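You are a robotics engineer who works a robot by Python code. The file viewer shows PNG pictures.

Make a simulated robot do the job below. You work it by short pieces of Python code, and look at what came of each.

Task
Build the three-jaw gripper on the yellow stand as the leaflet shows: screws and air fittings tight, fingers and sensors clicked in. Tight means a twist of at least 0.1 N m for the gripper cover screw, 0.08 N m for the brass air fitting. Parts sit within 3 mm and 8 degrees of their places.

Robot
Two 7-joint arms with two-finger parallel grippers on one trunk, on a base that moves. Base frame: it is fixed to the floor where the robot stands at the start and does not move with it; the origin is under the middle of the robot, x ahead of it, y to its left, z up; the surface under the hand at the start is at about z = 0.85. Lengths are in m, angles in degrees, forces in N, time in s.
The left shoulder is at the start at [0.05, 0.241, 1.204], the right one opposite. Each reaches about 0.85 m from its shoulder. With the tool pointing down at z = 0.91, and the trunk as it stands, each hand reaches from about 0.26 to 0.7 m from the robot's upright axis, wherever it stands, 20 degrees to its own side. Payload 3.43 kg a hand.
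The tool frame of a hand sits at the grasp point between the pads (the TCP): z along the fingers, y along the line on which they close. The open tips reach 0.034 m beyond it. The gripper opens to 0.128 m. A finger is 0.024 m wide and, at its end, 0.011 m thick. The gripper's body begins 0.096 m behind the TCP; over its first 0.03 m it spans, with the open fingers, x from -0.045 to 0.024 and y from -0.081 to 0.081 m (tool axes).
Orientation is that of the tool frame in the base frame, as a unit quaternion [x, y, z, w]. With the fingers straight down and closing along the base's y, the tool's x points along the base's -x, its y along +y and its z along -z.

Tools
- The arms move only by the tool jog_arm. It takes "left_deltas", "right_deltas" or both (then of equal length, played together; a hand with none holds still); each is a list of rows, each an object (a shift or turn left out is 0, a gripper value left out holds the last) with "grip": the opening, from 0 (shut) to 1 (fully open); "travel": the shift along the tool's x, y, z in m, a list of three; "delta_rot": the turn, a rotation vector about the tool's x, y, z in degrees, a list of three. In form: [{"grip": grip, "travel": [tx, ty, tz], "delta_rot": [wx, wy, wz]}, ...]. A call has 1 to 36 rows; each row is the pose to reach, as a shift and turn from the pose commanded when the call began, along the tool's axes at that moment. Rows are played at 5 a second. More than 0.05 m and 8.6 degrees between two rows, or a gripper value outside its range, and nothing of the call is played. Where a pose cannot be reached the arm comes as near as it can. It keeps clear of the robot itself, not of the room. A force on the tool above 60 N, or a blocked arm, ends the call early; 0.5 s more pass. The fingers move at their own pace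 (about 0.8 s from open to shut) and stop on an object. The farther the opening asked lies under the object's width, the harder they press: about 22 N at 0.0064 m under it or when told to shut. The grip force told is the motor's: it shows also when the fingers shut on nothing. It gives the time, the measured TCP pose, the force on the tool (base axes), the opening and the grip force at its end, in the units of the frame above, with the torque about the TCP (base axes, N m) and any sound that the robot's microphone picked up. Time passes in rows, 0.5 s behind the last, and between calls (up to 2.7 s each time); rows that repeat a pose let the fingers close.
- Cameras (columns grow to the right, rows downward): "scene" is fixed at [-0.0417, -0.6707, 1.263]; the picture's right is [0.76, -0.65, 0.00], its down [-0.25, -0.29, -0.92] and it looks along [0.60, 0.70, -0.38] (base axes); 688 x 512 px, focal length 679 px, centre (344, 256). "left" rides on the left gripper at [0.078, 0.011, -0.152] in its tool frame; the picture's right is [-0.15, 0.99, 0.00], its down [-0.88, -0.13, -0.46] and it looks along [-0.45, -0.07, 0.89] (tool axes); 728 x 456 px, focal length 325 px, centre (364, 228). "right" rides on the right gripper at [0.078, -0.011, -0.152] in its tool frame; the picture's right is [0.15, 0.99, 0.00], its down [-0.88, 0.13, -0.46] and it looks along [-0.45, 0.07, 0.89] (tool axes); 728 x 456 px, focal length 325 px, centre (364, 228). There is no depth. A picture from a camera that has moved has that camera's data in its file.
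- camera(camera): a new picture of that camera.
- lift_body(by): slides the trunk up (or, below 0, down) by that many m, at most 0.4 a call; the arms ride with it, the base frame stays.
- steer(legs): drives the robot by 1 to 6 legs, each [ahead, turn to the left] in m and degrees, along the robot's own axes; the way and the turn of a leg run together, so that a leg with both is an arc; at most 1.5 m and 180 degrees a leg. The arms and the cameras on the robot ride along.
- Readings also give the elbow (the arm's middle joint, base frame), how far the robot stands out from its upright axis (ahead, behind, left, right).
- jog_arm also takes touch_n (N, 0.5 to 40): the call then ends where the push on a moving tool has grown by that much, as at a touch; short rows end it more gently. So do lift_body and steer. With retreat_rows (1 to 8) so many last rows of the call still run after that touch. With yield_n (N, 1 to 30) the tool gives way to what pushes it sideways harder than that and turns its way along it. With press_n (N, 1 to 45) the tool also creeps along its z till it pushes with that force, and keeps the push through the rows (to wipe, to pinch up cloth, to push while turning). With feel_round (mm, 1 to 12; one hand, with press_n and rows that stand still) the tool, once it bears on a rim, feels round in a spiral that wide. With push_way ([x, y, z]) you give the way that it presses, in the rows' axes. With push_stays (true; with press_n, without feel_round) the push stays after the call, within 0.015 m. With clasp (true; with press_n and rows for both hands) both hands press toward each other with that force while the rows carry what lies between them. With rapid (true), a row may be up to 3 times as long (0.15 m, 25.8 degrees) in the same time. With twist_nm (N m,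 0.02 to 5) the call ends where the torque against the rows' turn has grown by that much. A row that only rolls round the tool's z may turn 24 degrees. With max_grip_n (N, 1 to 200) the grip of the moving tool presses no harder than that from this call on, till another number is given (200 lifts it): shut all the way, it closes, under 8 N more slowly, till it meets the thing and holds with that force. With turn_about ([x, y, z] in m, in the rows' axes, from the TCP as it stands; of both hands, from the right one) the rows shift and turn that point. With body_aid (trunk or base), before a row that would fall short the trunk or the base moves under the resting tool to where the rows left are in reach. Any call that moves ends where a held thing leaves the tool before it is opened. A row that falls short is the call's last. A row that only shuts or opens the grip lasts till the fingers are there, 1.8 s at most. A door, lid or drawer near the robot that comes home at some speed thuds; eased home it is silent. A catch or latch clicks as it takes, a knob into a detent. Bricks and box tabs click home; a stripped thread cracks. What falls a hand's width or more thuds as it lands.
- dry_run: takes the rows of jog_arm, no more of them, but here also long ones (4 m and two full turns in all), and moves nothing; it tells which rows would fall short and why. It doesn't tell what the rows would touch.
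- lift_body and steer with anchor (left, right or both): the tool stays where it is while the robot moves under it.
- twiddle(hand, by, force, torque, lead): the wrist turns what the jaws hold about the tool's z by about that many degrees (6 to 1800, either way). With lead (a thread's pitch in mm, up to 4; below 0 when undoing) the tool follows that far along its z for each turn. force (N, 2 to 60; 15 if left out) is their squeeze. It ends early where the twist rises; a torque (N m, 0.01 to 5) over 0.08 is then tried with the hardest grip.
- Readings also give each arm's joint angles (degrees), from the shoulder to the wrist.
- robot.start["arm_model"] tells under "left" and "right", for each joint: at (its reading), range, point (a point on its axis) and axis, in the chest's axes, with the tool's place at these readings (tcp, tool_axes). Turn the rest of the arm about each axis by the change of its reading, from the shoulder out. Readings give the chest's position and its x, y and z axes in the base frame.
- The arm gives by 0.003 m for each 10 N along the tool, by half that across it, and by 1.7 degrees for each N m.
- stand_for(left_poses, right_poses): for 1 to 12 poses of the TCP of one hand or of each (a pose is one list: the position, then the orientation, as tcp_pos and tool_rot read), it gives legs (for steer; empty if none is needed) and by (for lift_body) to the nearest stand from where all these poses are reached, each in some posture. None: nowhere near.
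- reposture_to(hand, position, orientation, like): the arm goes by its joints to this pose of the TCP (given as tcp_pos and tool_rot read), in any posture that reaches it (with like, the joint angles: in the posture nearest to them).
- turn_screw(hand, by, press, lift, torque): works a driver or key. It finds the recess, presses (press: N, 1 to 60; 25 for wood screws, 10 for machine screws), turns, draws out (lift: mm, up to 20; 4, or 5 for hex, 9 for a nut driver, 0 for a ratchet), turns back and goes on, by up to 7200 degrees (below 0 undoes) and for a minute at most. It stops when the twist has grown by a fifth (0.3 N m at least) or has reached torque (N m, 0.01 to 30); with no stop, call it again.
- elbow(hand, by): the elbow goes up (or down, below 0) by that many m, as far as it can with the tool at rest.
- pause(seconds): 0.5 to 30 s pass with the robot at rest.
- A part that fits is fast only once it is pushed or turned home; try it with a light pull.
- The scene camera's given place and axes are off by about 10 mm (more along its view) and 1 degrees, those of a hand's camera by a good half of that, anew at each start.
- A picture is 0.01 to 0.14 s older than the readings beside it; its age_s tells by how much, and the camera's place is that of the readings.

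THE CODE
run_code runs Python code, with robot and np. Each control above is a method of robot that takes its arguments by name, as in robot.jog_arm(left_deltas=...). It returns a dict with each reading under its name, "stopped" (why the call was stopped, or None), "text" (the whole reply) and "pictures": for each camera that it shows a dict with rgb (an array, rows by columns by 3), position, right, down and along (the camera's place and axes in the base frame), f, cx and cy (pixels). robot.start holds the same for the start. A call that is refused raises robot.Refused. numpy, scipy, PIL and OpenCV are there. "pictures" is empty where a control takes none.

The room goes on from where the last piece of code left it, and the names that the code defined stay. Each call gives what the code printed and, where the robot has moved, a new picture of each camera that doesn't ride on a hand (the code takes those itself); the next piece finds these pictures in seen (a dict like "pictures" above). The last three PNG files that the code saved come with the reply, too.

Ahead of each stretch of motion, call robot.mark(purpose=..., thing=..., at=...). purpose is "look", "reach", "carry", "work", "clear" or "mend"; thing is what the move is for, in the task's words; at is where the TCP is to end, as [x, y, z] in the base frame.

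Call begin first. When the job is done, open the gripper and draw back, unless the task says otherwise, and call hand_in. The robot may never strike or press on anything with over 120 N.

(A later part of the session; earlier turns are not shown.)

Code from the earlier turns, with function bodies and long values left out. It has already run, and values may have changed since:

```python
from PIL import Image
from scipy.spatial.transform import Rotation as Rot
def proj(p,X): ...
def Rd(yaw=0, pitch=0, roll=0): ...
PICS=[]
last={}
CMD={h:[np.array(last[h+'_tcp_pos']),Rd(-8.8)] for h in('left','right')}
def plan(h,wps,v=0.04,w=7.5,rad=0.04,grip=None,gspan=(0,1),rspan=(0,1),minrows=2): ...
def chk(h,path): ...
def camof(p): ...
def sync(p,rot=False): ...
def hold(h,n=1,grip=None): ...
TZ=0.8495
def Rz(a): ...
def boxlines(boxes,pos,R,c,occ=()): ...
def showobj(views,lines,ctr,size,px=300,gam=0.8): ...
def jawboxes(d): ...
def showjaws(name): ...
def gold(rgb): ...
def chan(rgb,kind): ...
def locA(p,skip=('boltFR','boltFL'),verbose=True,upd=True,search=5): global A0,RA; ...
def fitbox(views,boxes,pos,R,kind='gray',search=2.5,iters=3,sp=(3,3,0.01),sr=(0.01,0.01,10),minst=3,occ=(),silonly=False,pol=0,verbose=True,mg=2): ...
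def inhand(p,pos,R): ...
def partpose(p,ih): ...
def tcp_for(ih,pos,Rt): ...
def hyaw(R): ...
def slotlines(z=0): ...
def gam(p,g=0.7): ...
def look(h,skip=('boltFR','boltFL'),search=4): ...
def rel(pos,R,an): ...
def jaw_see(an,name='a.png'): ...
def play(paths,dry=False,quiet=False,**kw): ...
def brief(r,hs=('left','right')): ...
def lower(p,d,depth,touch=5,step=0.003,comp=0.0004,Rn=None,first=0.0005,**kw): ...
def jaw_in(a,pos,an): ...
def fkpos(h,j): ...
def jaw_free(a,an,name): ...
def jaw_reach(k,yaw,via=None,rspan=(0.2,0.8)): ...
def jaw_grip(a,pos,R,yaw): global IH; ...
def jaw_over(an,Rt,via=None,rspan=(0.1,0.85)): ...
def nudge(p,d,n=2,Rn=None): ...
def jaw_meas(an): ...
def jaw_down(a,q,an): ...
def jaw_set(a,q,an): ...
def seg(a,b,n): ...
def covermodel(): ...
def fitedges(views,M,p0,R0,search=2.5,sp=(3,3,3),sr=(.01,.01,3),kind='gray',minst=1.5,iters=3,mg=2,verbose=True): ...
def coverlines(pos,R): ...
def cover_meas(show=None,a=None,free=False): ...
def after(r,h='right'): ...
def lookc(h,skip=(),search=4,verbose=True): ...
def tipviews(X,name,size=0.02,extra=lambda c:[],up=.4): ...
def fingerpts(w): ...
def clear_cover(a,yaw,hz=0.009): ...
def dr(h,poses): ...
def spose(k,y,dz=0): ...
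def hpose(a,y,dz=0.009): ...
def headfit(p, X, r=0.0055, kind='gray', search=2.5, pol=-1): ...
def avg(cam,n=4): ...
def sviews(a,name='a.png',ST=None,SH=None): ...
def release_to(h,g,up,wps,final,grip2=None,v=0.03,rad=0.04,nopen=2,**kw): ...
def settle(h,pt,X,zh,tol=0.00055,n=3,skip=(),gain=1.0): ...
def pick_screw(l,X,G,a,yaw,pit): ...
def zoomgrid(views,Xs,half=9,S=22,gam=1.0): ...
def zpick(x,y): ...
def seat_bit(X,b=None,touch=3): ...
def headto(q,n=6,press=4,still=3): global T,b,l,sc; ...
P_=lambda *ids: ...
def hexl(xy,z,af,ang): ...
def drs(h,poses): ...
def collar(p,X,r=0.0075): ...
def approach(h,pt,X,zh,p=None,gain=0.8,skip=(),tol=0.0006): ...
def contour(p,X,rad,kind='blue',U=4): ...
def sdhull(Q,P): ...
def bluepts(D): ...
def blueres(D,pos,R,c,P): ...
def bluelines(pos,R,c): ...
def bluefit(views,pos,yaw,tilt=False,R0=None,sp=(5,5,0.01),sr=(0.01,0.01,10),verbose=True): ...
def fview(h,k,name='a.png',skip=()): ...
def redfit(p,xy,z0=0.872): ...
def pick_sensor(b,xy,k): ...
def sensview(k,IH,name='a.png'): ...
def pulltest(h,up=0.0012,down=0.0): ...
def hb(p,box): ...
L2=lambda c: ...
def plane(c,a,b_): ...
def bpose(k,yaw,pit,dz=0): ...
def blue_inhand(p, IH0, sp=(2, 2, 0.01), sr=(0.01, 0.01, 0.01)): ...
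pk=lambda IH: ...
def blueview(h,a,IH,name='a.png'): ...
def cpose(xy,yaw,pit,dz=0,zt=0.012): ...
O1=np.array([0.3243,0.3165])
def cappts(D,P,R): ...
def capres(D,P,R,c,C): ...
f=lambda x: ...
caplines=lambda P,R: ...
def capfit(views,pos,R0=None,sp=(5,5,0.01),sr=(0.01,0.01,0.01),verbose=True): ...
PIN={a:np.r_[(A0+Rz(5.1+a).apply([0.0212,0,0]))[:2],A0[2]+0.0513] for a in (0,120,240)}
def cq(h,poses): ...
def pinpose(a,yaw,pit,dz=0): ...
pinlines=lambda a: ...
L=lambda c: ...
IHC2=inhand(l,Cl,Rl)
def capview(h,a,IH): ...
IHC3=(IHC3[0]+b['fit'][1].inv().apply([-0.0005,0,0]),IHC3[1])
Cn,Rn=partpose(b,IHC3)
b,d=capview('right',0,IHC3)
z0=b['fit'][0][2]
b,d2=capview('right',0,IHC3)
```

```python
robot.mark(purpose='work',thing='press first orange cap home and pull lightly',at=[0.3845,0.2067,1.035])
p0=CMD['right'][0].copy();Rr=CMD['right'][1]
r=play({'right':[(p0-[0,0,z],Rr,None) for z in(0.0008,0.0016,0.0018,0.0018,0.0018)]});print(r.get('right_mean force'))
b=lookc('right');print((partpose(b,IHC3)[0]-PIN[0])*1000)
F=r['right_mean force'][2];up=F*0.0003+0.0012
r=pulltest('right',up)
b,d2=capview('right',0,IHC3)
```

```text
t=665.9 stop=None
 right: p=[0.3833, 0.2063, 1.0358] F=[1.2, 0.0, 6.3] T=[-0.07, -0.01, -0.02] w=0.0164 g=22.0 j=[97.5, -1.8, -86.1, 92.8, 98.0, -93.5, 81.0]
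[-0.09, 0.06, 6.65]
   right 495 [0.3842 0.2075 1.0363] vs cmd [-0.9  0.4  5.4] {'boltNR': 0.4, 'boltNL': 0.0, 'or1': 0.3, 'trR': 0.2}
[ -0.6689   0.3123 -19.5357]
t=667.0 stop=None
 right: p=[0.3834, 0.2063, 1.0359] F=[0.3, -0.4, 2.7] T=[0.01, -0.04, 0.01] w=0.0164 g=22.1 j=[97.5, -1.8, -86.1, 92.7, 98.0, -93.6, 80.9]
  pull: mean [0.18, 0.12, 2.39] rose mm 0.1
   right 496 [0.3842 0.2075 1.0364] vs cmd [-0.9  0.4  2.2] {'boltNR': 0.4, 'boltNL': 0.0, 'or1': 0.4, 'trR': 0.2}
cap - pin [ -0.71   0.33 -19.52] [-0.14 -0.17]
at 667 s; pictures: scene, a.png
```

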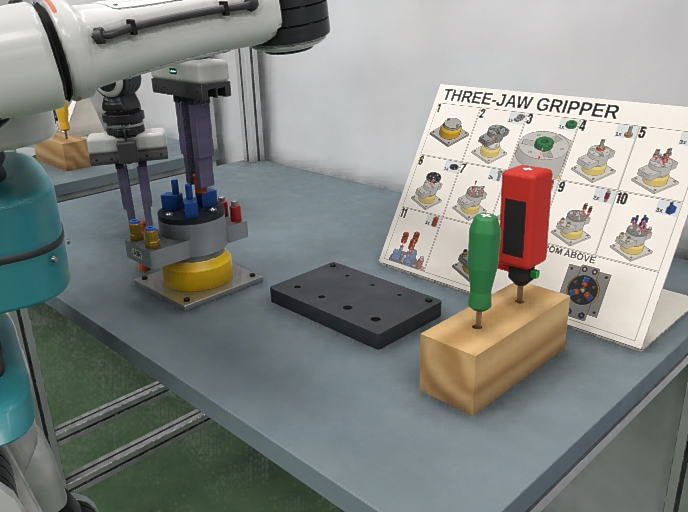

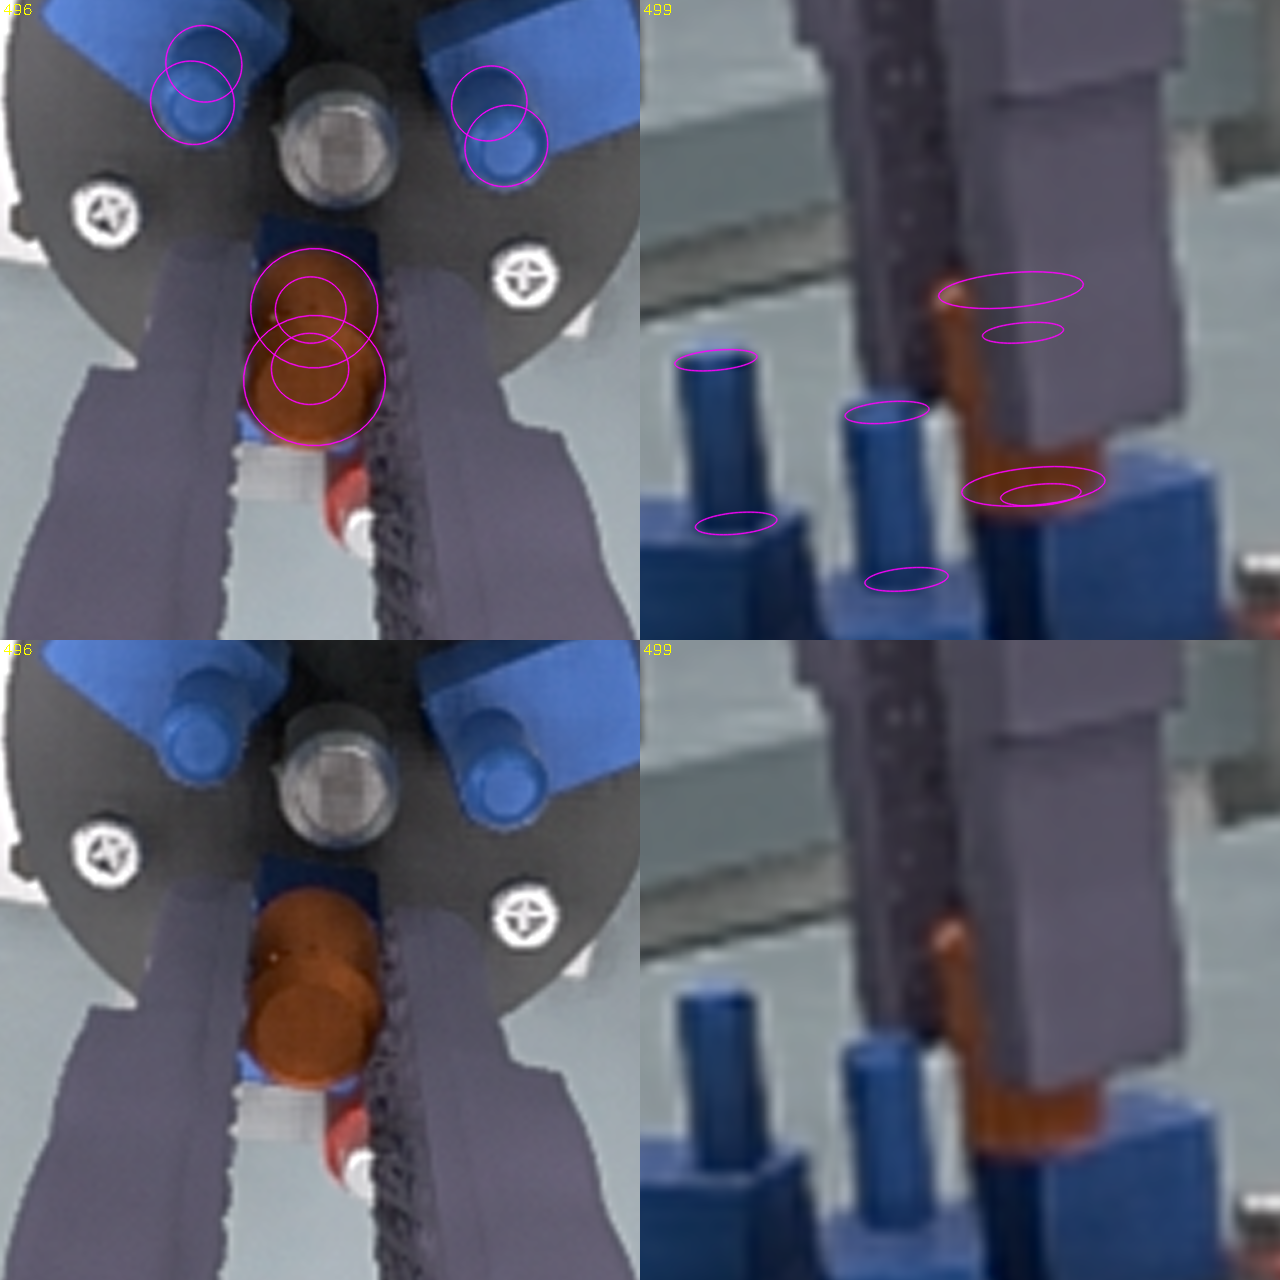

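```python
r=pulltest('right',0.0034)
b,d2=capview('right',0,IHC3)
```

```text
t=668.1 stop=None
 right: p=[0.3836, 0.2072, 1.0369] F=[0.6, 0.3, 0.7] T=[-0.04, 0.0, 0.0] w=0.0164 g=22.0 j=[97.8, -1.8, -85.8, 92.6, 98.3, -93.9, 80.9]
  pull: mean [-0.04, -0.08, -0.15] rose mm 1.0
   right 500 [0.3844 0.207  1.0381] vs cmd [-0.7 -0.1  0.5] {'boltNR': 0.1, 'boltNL': 0.1, 'or1': 0.2, 'trR': 0.0}
cap - pin [ -0.59  -0.09 -17.81] [ 0.01 -0.02]
at 668 s; pictures: scene, a.png
```

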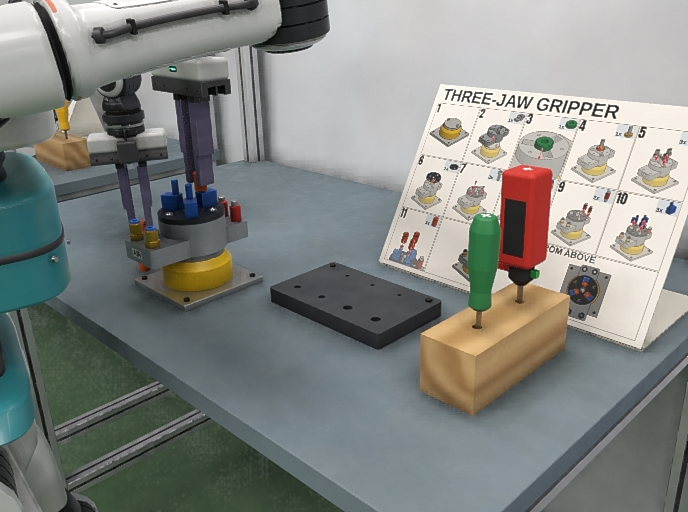

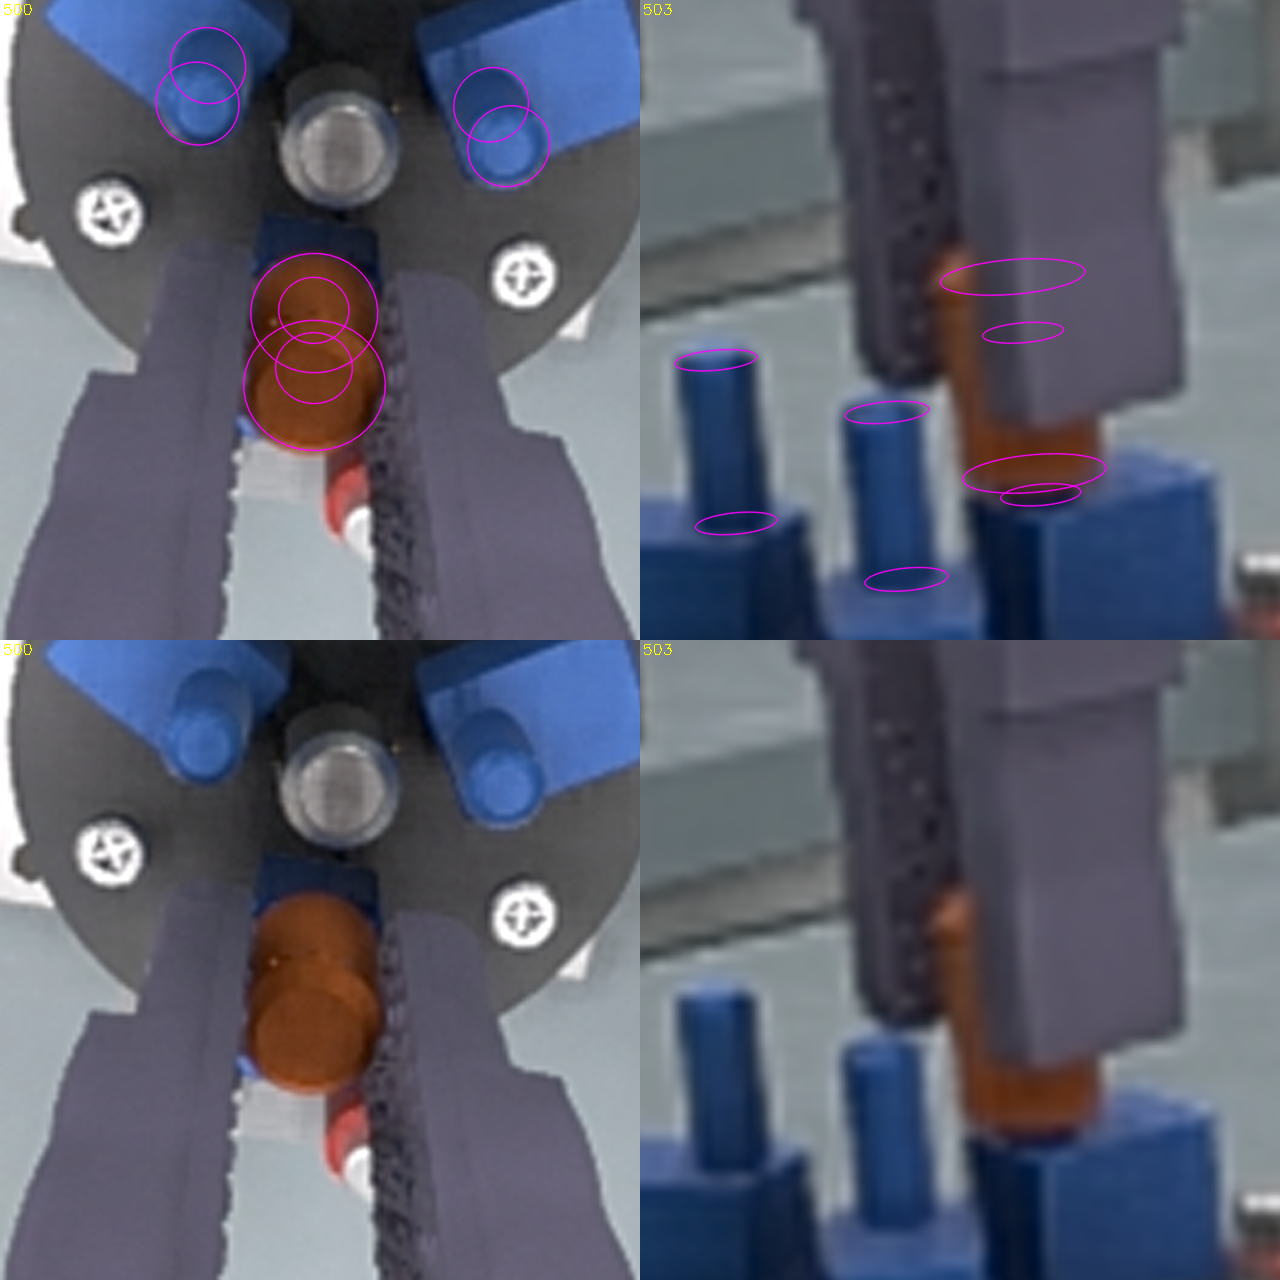

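```python
sc=avg('scene',8)
im=Image.fromarray(np.uint8(sc['rgb'])).crop((380,80,688,350)).resize((308*4,270*4),Image.LANCZOS);im.save('a.png')
c=camof(sc)
# find stored hand pictures that look most closely at panel 11
def ray(c,u,v):
    d=c['along']+c['right']*(u-c['cx'])/c['f']+c['down']*(v-c['cy'])/c['f'];return d/np.linalg.norm(d)
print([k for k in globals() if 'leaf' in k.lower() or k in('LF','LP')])
d_=ray(c,412,240);print([np.round(c['position']+d_*t,3) for t in(0.95,1.0,1.05)])
X11=c['position']+d_*1.03;good=[]
for p in PICS:
    if p['cam']=='scene':continue
    try:cc=camof(p)
    except Exception: continue
    z=(X11-cc['position'])@cc['along']
    if z<0.05:continue
    uv=proj(cc,X11)
    if 20<uv[0]<710 and 10<uv[1]<400: good.append((round(float(z),2),p['id'],p['cam'],np.round(uv)))
print(sorted(good,key=lambda a:a[0])[:25])
```

```text
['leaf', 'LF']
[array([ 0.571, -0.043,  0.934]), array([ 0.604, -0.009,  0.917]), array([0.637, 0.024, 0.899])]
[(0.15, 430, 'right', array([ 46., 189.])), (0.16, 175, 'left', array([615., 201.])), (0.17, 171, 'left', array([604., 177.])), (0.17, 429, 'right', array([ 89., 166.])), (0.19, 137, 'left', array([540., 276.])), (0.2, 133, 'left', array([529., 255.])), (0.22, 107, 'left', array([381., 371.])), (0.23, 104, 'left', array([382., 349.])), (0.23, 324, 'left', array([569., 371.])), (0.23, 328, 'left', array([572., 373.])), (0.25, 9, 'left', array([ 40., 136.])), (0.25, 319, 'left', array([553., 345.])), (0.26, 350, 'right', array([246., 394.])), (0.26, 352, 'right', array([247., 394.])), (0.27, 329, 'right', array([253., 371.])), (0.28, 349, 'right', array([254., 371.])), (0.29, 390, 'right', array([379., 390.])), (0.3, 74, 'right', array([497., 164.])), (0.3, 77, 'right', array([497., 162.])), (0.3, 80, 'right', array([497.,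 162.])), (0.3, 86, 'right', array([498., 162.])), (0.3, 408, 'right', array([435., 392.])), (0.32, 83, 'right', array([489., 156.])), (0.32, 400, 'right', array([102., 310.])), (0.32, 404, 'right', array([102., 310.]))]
at 668 s; pictures: a.png
```

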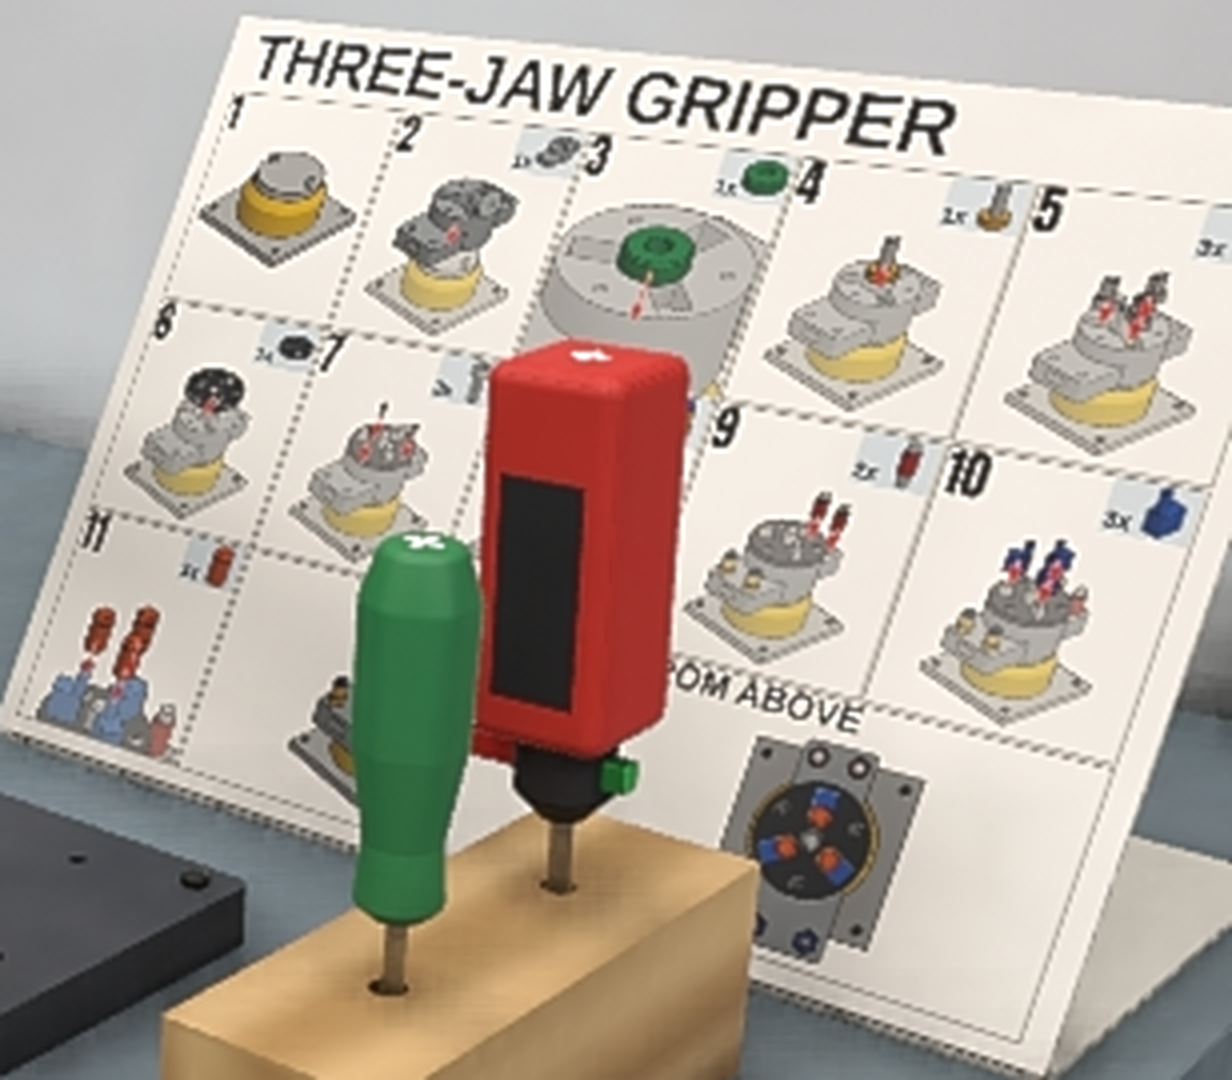

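```python
robot.mark(purpose='work',thing='press first orange cap home again',at=[0.3845,0.2067,1.035])
p0=CMD['right'][0].copy();Rr=CMD['right'][1]
r=play({'right':[(p0-[0,0,z],Rr,None) for z in(0.002,0.004,0.006,0.008,0.010,0.012,0.013,0.013,0.013)]},touch_n=12);print(r.get('right_mean force'))
b,d2=capview('right',0,IHC3);print(CMD['right'][0],p0)
```

```text
t=669.8 stop=stopped in row 6 (right hand): the force on the tool changed by as much as was asked; the commanded pose now lies on the row's line, as far along as the tool got
 right: p=[0.3831, 0.2073, 1.0354] F=[0.0, 0.2, 0.9] T=[-0.01, 0.02, -0.01] w=0.0164 g=22.0 j=[97.4, -1.9, -85.9, 92.7, 97.9, -93.7, 81.0]
None
   right 512 [0.3843 0.2074 1.0351] vs cmd [-0.9  0.3 -0.3] {'boltNR': 0.1, 'boltNL': 0.1, 'or1': 0.2, 'trR': 0.0}
cap - pin [ -0.72   0.32 -20.83] [ 0.01 -0.04]
[0.3851 0.2071 1.0354] [0.3851 0.2071 1.0375]
at 670 s; pictures: scene, a.png
```

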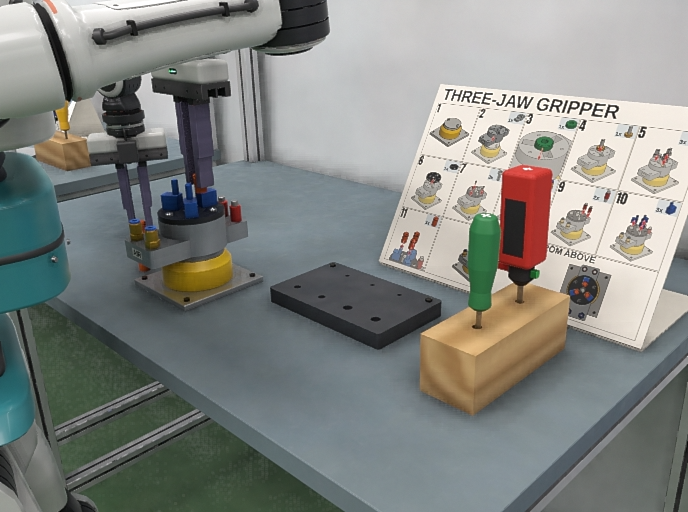

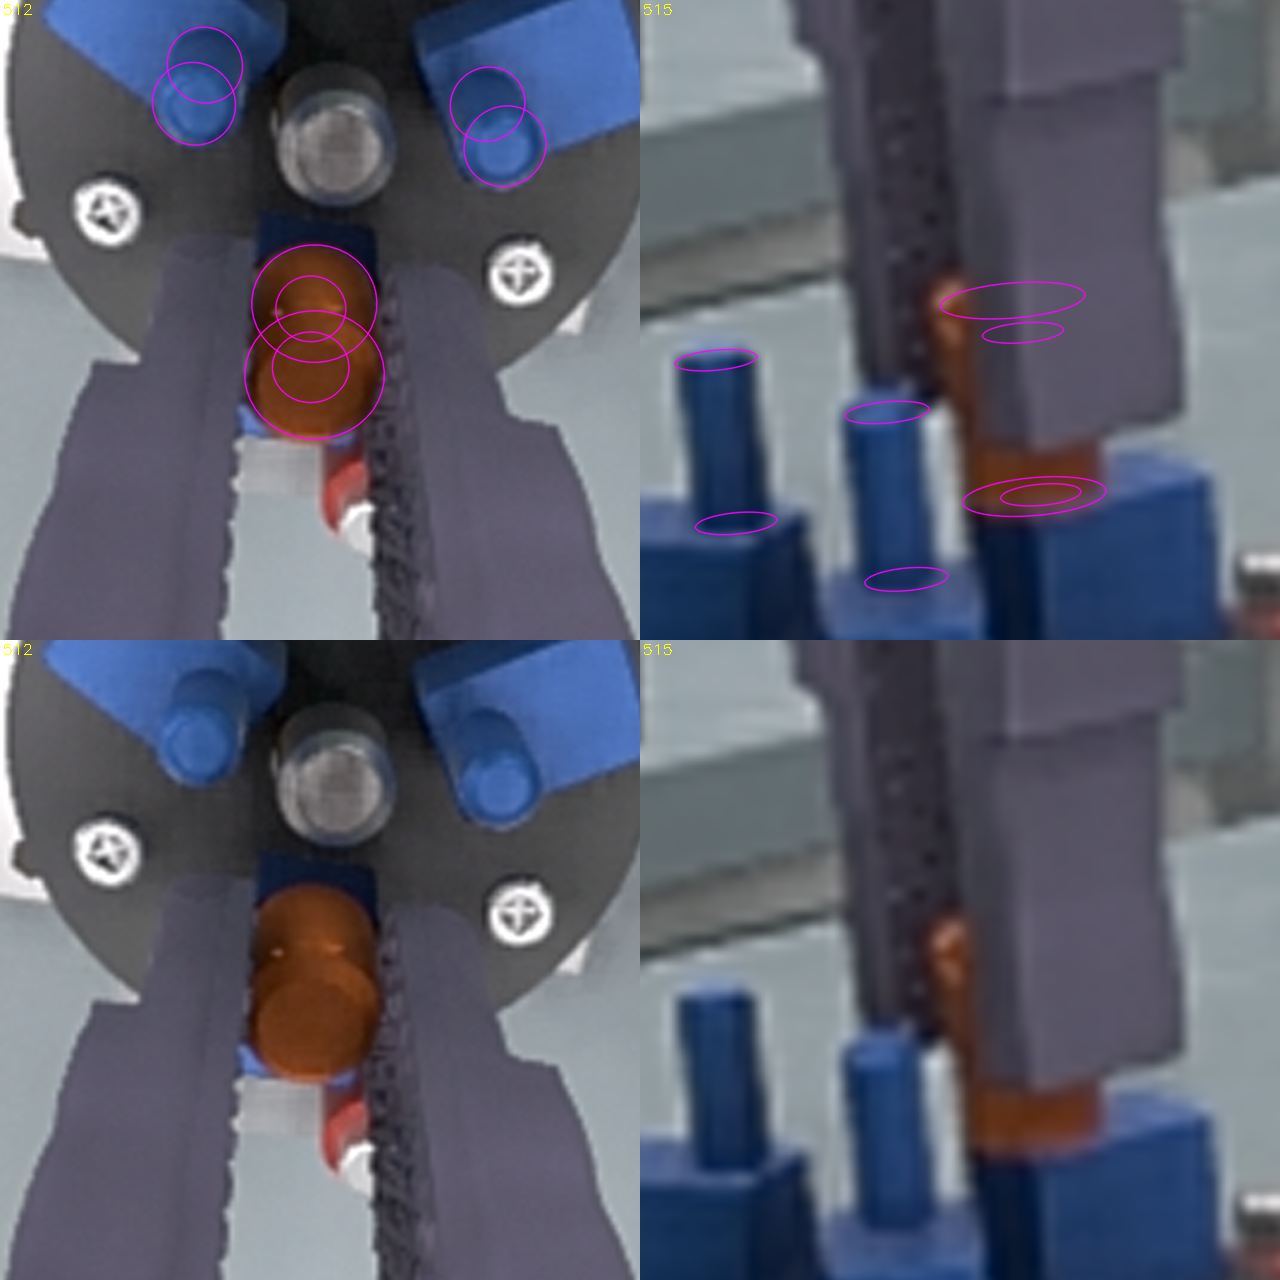

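```python
l=lookc('left');sync(l);sync(b)
Rrel=Rot.from_rotvec([0,np.radians(0.0),0])
rv=(IHC2[1]*(Rd(-115,0).inv()).inv()).as_rotvec();print('in-hand tilt about tool axes',np.degrees(rv))
IHC2=(np.array([IHC2[0][0],-0.0003,IHC2[0][2]]),Rot.from_rotvec([0,rv[1],0])*Rd(-115,0).inv())
Rl_=Rd(-115,0);tl=PIN[240]+[0,0,0.014]-Rl_.apply(IHC2[0])
robot.mark(purpose='carry',thing='second orange cap to the near pin; right hand draws back',at=list(tl))
pr=release_to('right',0.028/0.128,[0.004,0.016,0.036],[[0.382,0.195,1.10]],(np.array([0.355,-0.07,1.10]),Rd(5,0)),grip2=0.06/0.128,v=0.04,rad=0.03)
pl=plan('left',[CMD['left'][0]+[0,0,0.07],[0.385,0.42,1.06],[0.365,0.29,1.105],tl+[0.001,0.004,0.03],(tl,Rl_)],v=0.024,rad=0.05)
pl=hold('left',2)+pl
print(len(pl),len(pr));chk('left',pl);chk('right',pr)
print([round(float(np.linalg.norm(a[0][:2]-c[0][:2])),2) for a,c in zip(pl,pr+[pr[-1]]*20)])
print([np.round(a[0],3) for a in pl[-12:]])
```

```text
left 516 [0.3891 0.4737 0.8964] vs cmd [ 1.8 -1.   0.4] {}
in-hand tilt about tool axes [ 0.808  -0.8341  0.0692]
25 15
ik worst mm 0.0 min [  65.   24.  -79.  118.   79. -110.  -61.] max [ 96.  86. -63. 133. 110. -80.  -9.] end [  94.   24.  -73.  119.  102. -104.   -9.]
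ik worst mm 0.0 min [  98.   -2.  -85.   91.   98. -107.   60.] max [103.  49. -74. 119. 107. -94.  81.] end [  99.   49.  -74.  119.  107. -107.   60.]
[0.27, 0.27, 0.27, 0.27, 0.27, 0.27, 0.28, 0.31, 0.34, 0.37, 0.39, 0.41, 0.42, 0.43, 0.42, 0.39, 0.37, 0.35, 0.32, 0.3, 0.28, 0.26, 0.26, 0.26, 0.26]
[array([0.377, 0.367, 1.078]), array([0.374, 0.345, 1.086]), array([0.37 , 0.323, 1.093]), array([0.367, 0.301, 1.099]), array([0.364, 0.278, 1.102]), array([0.362, 0.254, 1.103]), array([0.36 , 0.231, 1.103]), array([0.358, 0.208, 1.1  ]), array([0.356, 0.192, 1.093]), array([0.356, 0.188, 1.082]), array([0.356, 0.187, 1.074]), array([0.356, 0.186, 1.072])]
at 670 s; pictures: none, as the robot has not moved
```

```python
r=play({'left':pl,'right':pr})
l=lookc('left');Cn,Rn=partpose(l,IHC2);Cf,Rf=capfit([l],Cn,Rn,sp=(2,2,.01));print((Cf-Cn)*1000)
l,d=capview('left',240,IHC2)
```

```text
t=675.7 stop=None
 left: p=[0.3531, 0.1849, 1.069] F=[-0.1, -0.6, -0.5] T=[-0.01, -0.03, -0.01] w=0.0171 g=21.8 j=[101.6, 25.5, -81.7, 120.3, 104.8, -96.5, -9.8]
 right: p=[0.3582, -0.0724, 1.1015] F=[-0.3, 0.6, -0.7] T=[-0.02, 0.02, 0.01] w=0.0596 g=0.0 j=[102.5, 49.0, -78.4, 118.7, 107.8, -104.3, 58.7]
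   left 517 [0.3533 0.1849 1.0688] vs cmd [-2.3 -1.3 -2.8] {'boltNL': 0.2, 'boltFR': 0.1, 'boltFL': 0.1, 'or1': 0.1, 'trR': 0.1}
  cap [0.3535 0.1843 1.0219] [-0.4 -0.7  0.1] n 65 med 0.21
[-0.0308 -0.3551  0.0002]
   left 518 [0.3533 0.1849 1.0688] vs cmd [-2.3 -1.3 -2.9] {'boltNL': 0.2, 'boltFR': 0.1, 'boltFL': 0.1, 'or1': 0.1, 'trR': 0.1}
cap - pin [-1.42 -1.06 11.14] [-0.43 -0.67]
at 676 s; pictures: scene, a.png
```

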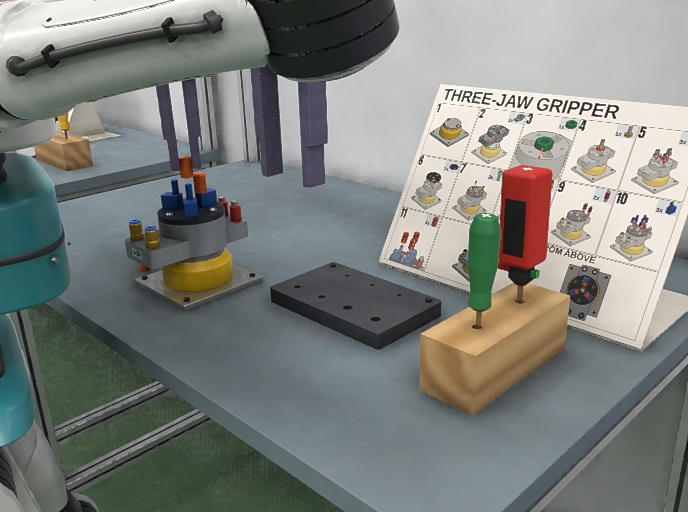

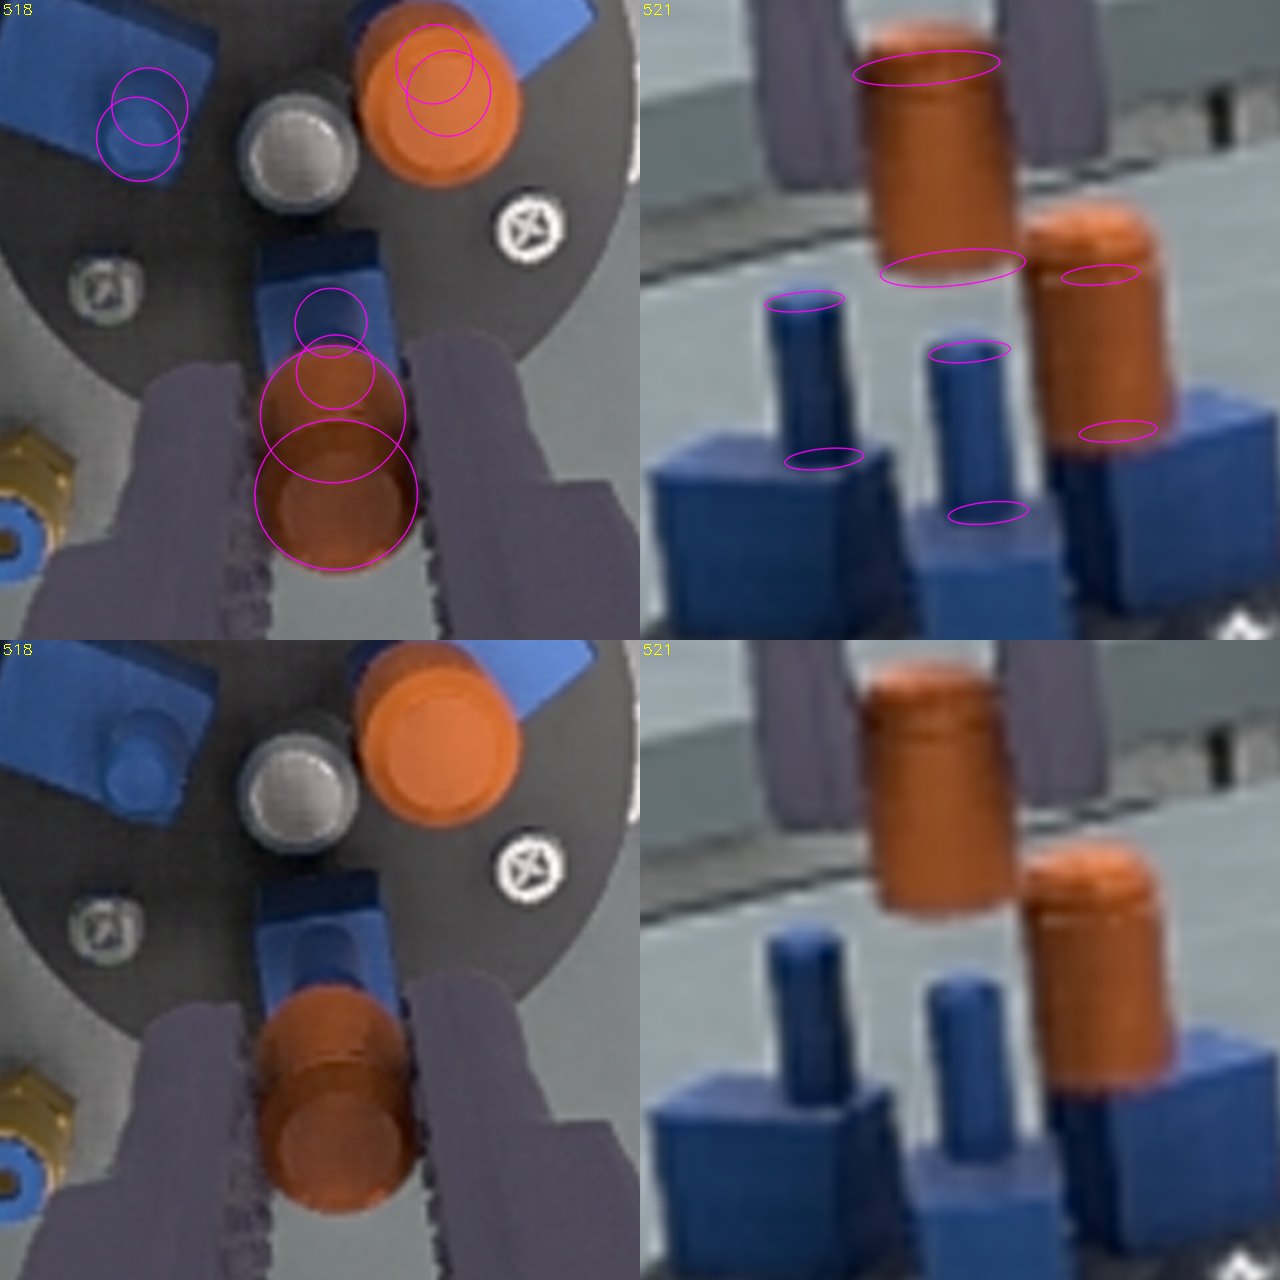

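```python
PIN[240]+=Rz(-25).apply([-0.00035,0,0])+Rz(65).apply([0.0003,0,0]);PIN[0]+=[-0.0005,0,0]
robot.mark(purpose='carry',thing='centre second orange cap over the near pin',at=list(PIN[240]+[0,0,0.05]))
l,d=approach('left',IHC2[0],PIN[240],0.0028,p=l,gain=0.8,tol=0.0007)
l,d=capview('left',240,IHC2)
```

```text
left 522 [0.3543 0.1879 1.062 ] vs cmd [0.1 1.8 0.5] {'boltNL': 0.4, 'boltFR': 0.2, 'boltFL': 0.2, 'or1': 0.2, 'trR': 0.2}
  err mm [-0.12  1.52  4.31]
  nudge mm [ 0.1  -1.37 -1.  ]
   left 523 [0.3554 0.1861 1.0607] vs cmd [ 0.9 -0.4 -0.3] {'boltNL': 0.3, 'boltFR': 0.2, 'boltFL': 0.2, 'or1': 0.1, 'trR': 0.1}
  err mm [ 0.87 -0.25  3.05]
  nudge mm [-0.78  0.22 -0.25]
   left 524 [0.3537 0.1858 1.0605] vs cmd [-0.9 -0.6  0.1] {'boltNL': 0.3, 'boltFR': 0.2, 'boltFL': 0.2, 'or1': 0.1, 'trR': 0.1}
  err mm [-0.73 -0.55  2.87]
   left 525 [0.3537 0.1858 1.0605] vs cmd [-0.9 -0.6  0.1] {'boltNL': 0.3, 'boltFR': 0.2, 'boltFL': 0.2, 'or1': 0.1, 'trR': 0.1}
cap - pin [-0.74 -0.54  2.88] [-0.37 -0.74]
at 678 s; pictures: scene, a.png
```

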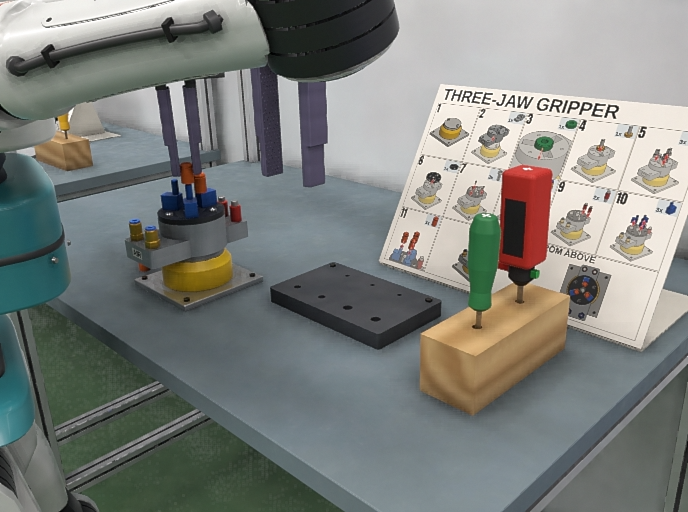

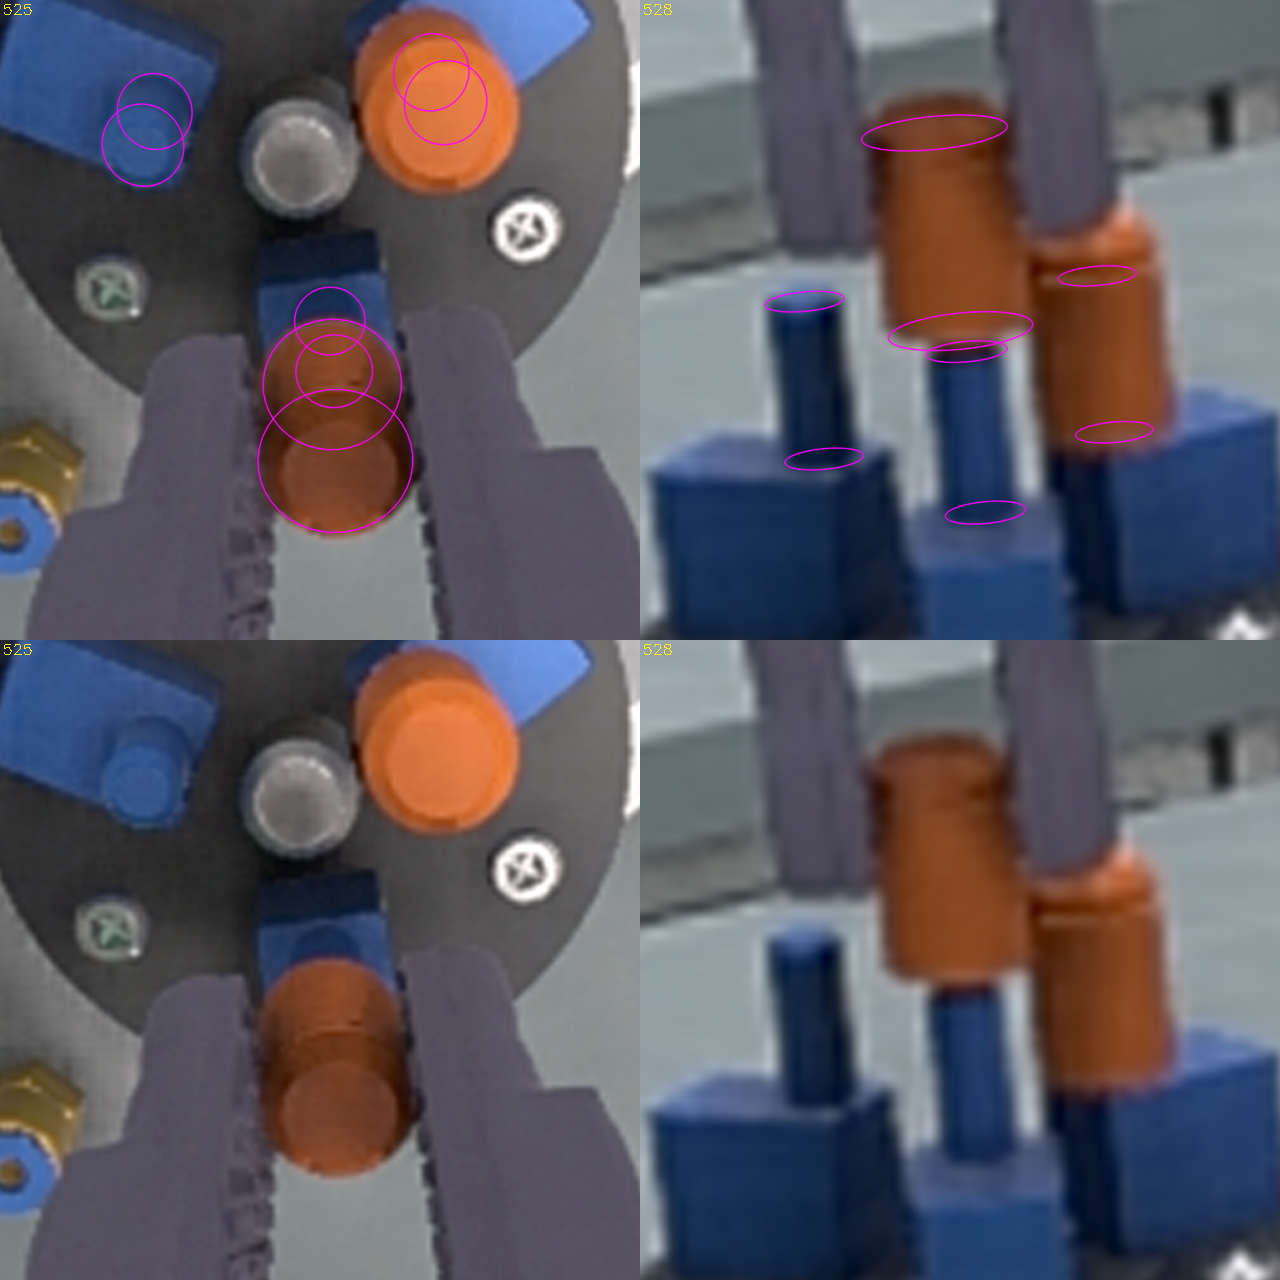

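```python
robot.mark(purpose='work',thing='push second orange cap onto its pin',at=list(PIN[240]+[0,0,0.026]))
r=lower(l,d*0.5,-d[2]+0.025,touch=7,step=0.002,comp=0,first=0.0005)
l,d2=capview('left',240,IHC2)
```

```text
shift mm [0.37 0.27 0.  ]
t=681.5 stop=stopped in row 15 (left hand): the force on the tool changed by as much as was asked; the commanded pose now lies on the row's line, as far along as the tool got
 left: p=[0.3518, 0.1861, 1.0369] F=[0.0, 0.0, 1.0] T=[0.0, 0.0, -0.02] w=0.0171 g=21.7 j=[98.1, 26.0, -84.6, 122.1, 100.0, -94.2, -9.4]
   left 529 [0.3538 0.186  1.0371] vs cmd [-0.3 -0.   0.2] {'boltNL': 0.4, 'boltFR': 0.4, 'boltFL': 0.1, 'or1': 0.1, 'trR': 0.2}
cap - pin [ -0.69  -0.3  -20.54] [-0.37 -0.71]
at 682 s; pictures: scene, a.png
```

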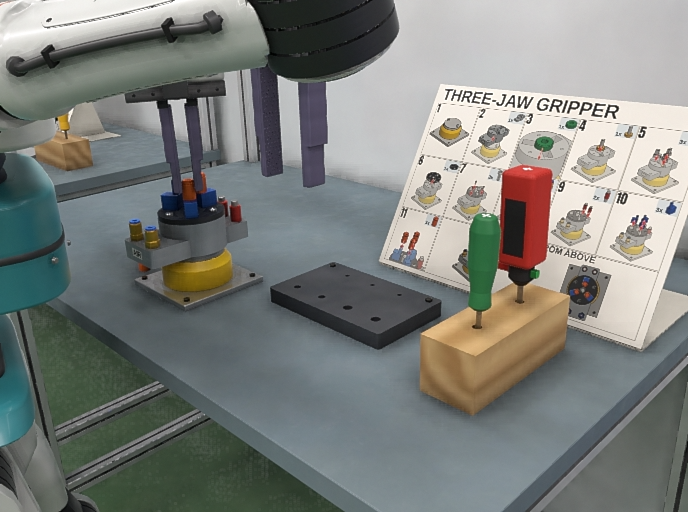

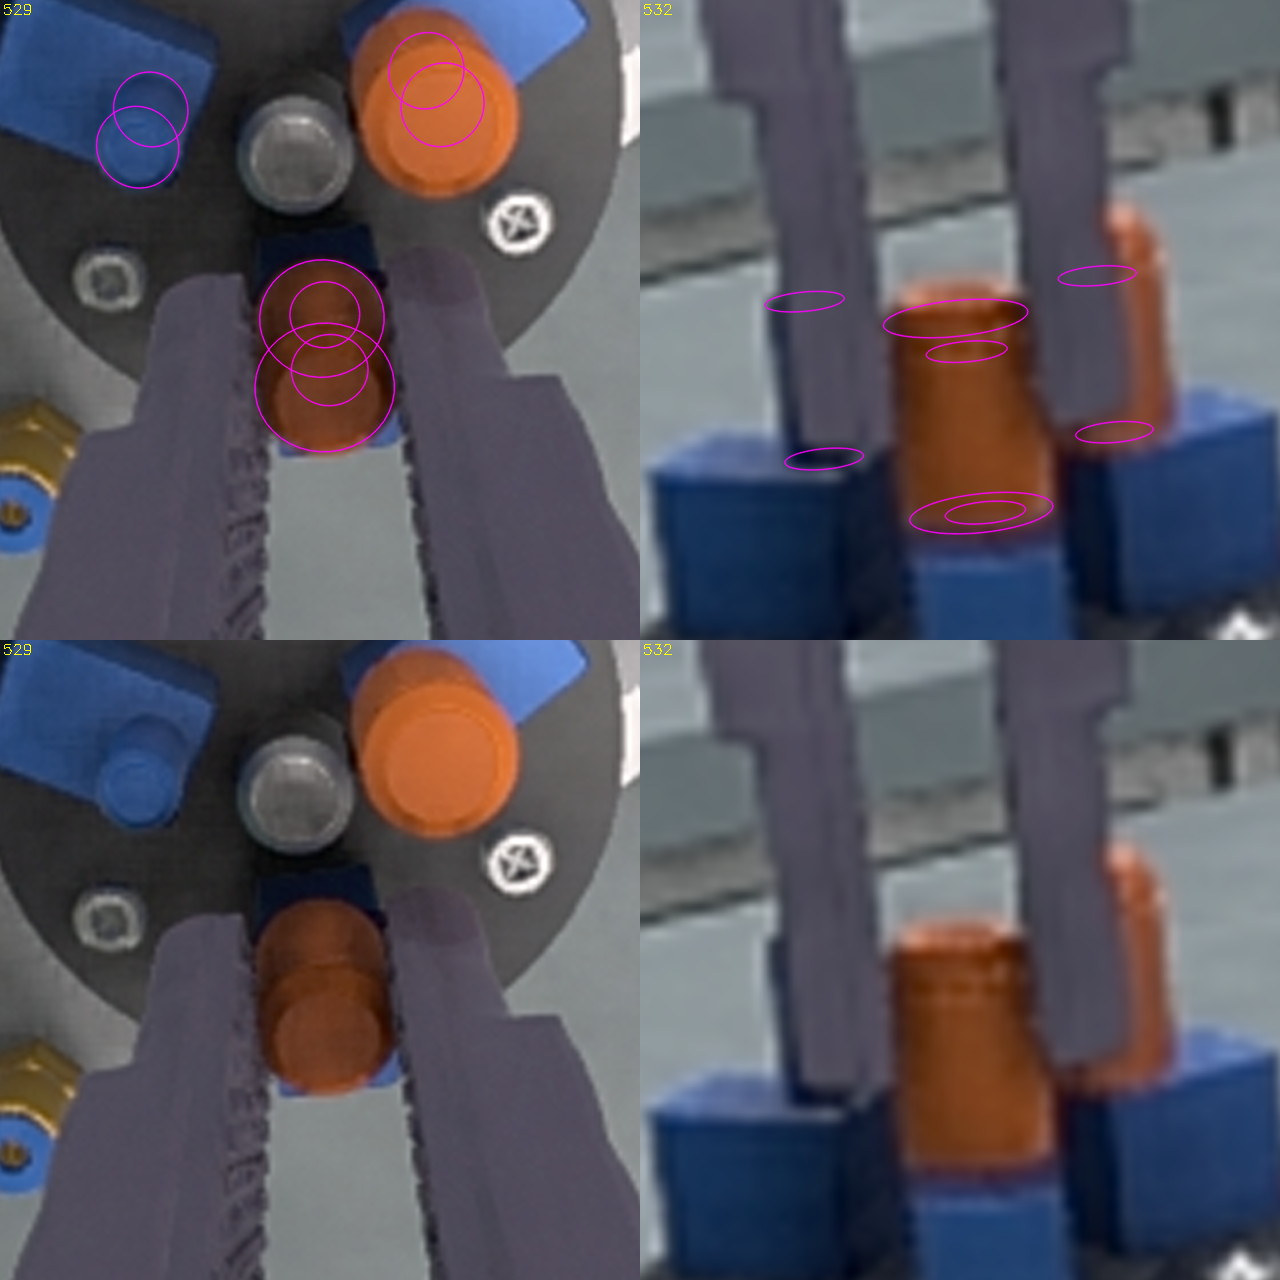

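```python
C1=np.r_[O1,TZ];sync(l)
pl=release_to('left',0.027/0.128,[0.004,0.016,0.036],[[0.351,0.2,1.095],[0.328,0.31,1.075],cpose(C1,-55,-2,0.10)[0]],cpose(C1,-55,-2,0.035),grip2=0.033/0.128,v=0.024,rad=0.04,rspan=(0.08,0.7))
print(len(pl));chk('left',pl+[(*cpose(C1,-55,-2,0),None)]);r=play({'left':pl+[(*cpose(C1,-55,-2,0),None)]},dry=True)
print([np.round(a[0],3) for a in pl])
```

```text
22
ik worst mm 2.6 min [  84.   26. -102.  119.   76.  -99.  -11.] max [105.  53. -79. 141. 113. -83.  43.] end [  84.   52. -102.  140.   76.  -83.   43.]
23 rows: every row is in reach
[array([0.354, 0.186, 1.037]), array([0.354, 0.186, 1.037]), array([0.354, 0.186, 1.041]), array([0.354, 0.186, 1.053]), array([0.354, 0.186, 1.073]), array([0.353, 0.188, 1.076]), array([0.353, 0.192, 1.083]), array([0.35 , 0.204, 1.09 ]), array([0.346, 0.223, 1.09 ]), array([0.342, 0.242, 1.087]), array([0.338, 0.261, 1.084]), array([0.334, 0.28 , 1.08 ]), array([0.331, 0.297, 1.07 ]), array([0.328, 0.309, 1.055]), array([0.326, 0.313, 1.035]), array([0.326, 0.314, 1.016]), array([0.325, 0.315, 0.996]), array([0.325, 0.315, 0.976]), array([0.325, 0.316, 0.957]), array([0.325, 0.316, 0.942]), array([0.325, 0.316, 0.933]), array([0.325, 0.316, 0.93 ])]
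at 682 s; pictures: scene
```

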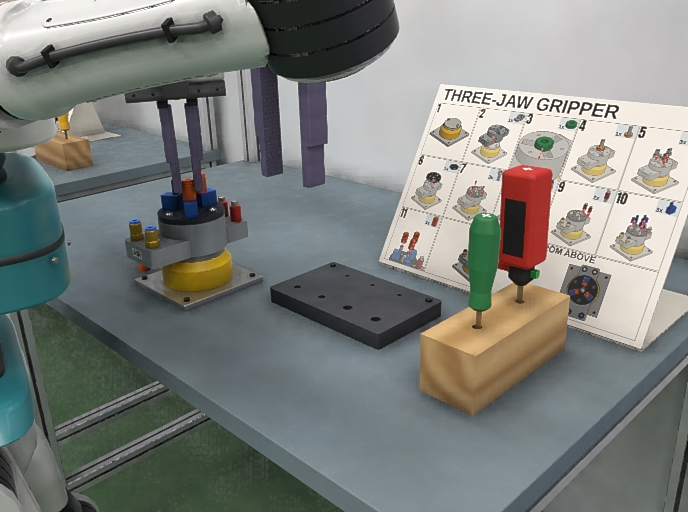

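```python
robot.mark(purpose='reach',thing='last orange cap',at=list(cpose(C1,-55,-2,0)[0]))
r=play({'left':pl})
l=lookc('left');C1n,_=capfit([l],C1);print(inhand(l,C1n,Rz(0))[0],np.degrees((l['fit'][1]*CMD['left'][1].inv()).as_rotvec()))
Image.fromarray(l['rgb']).resize((1092,684)).save('a.png')
```

```text
t=686.7 stop=None
 left: p=[0.3264, 0.316, 0.9307] F=[0.3, -0.1, 0.2] T=[0.04, -0.04, 0.0] w=0.0329 g=0.1 j=[86.9, 53.0, -98.6, 141.3, 80.4, -86.4, 42.8]
   left 533 [0.3264 0.3169 0.9302] vs cmd [ 1.4  1.4 -0.2] {'or1': 0.2}
  cap [0.3245 0.3161 0.8495] [0. 0. 0.] n 93 med 0.2
[-0.0018 -0.0035  0.0807] [ 0.2469 -1.0836  0.0694]
at 687 s; pictures: scene, a.png
```

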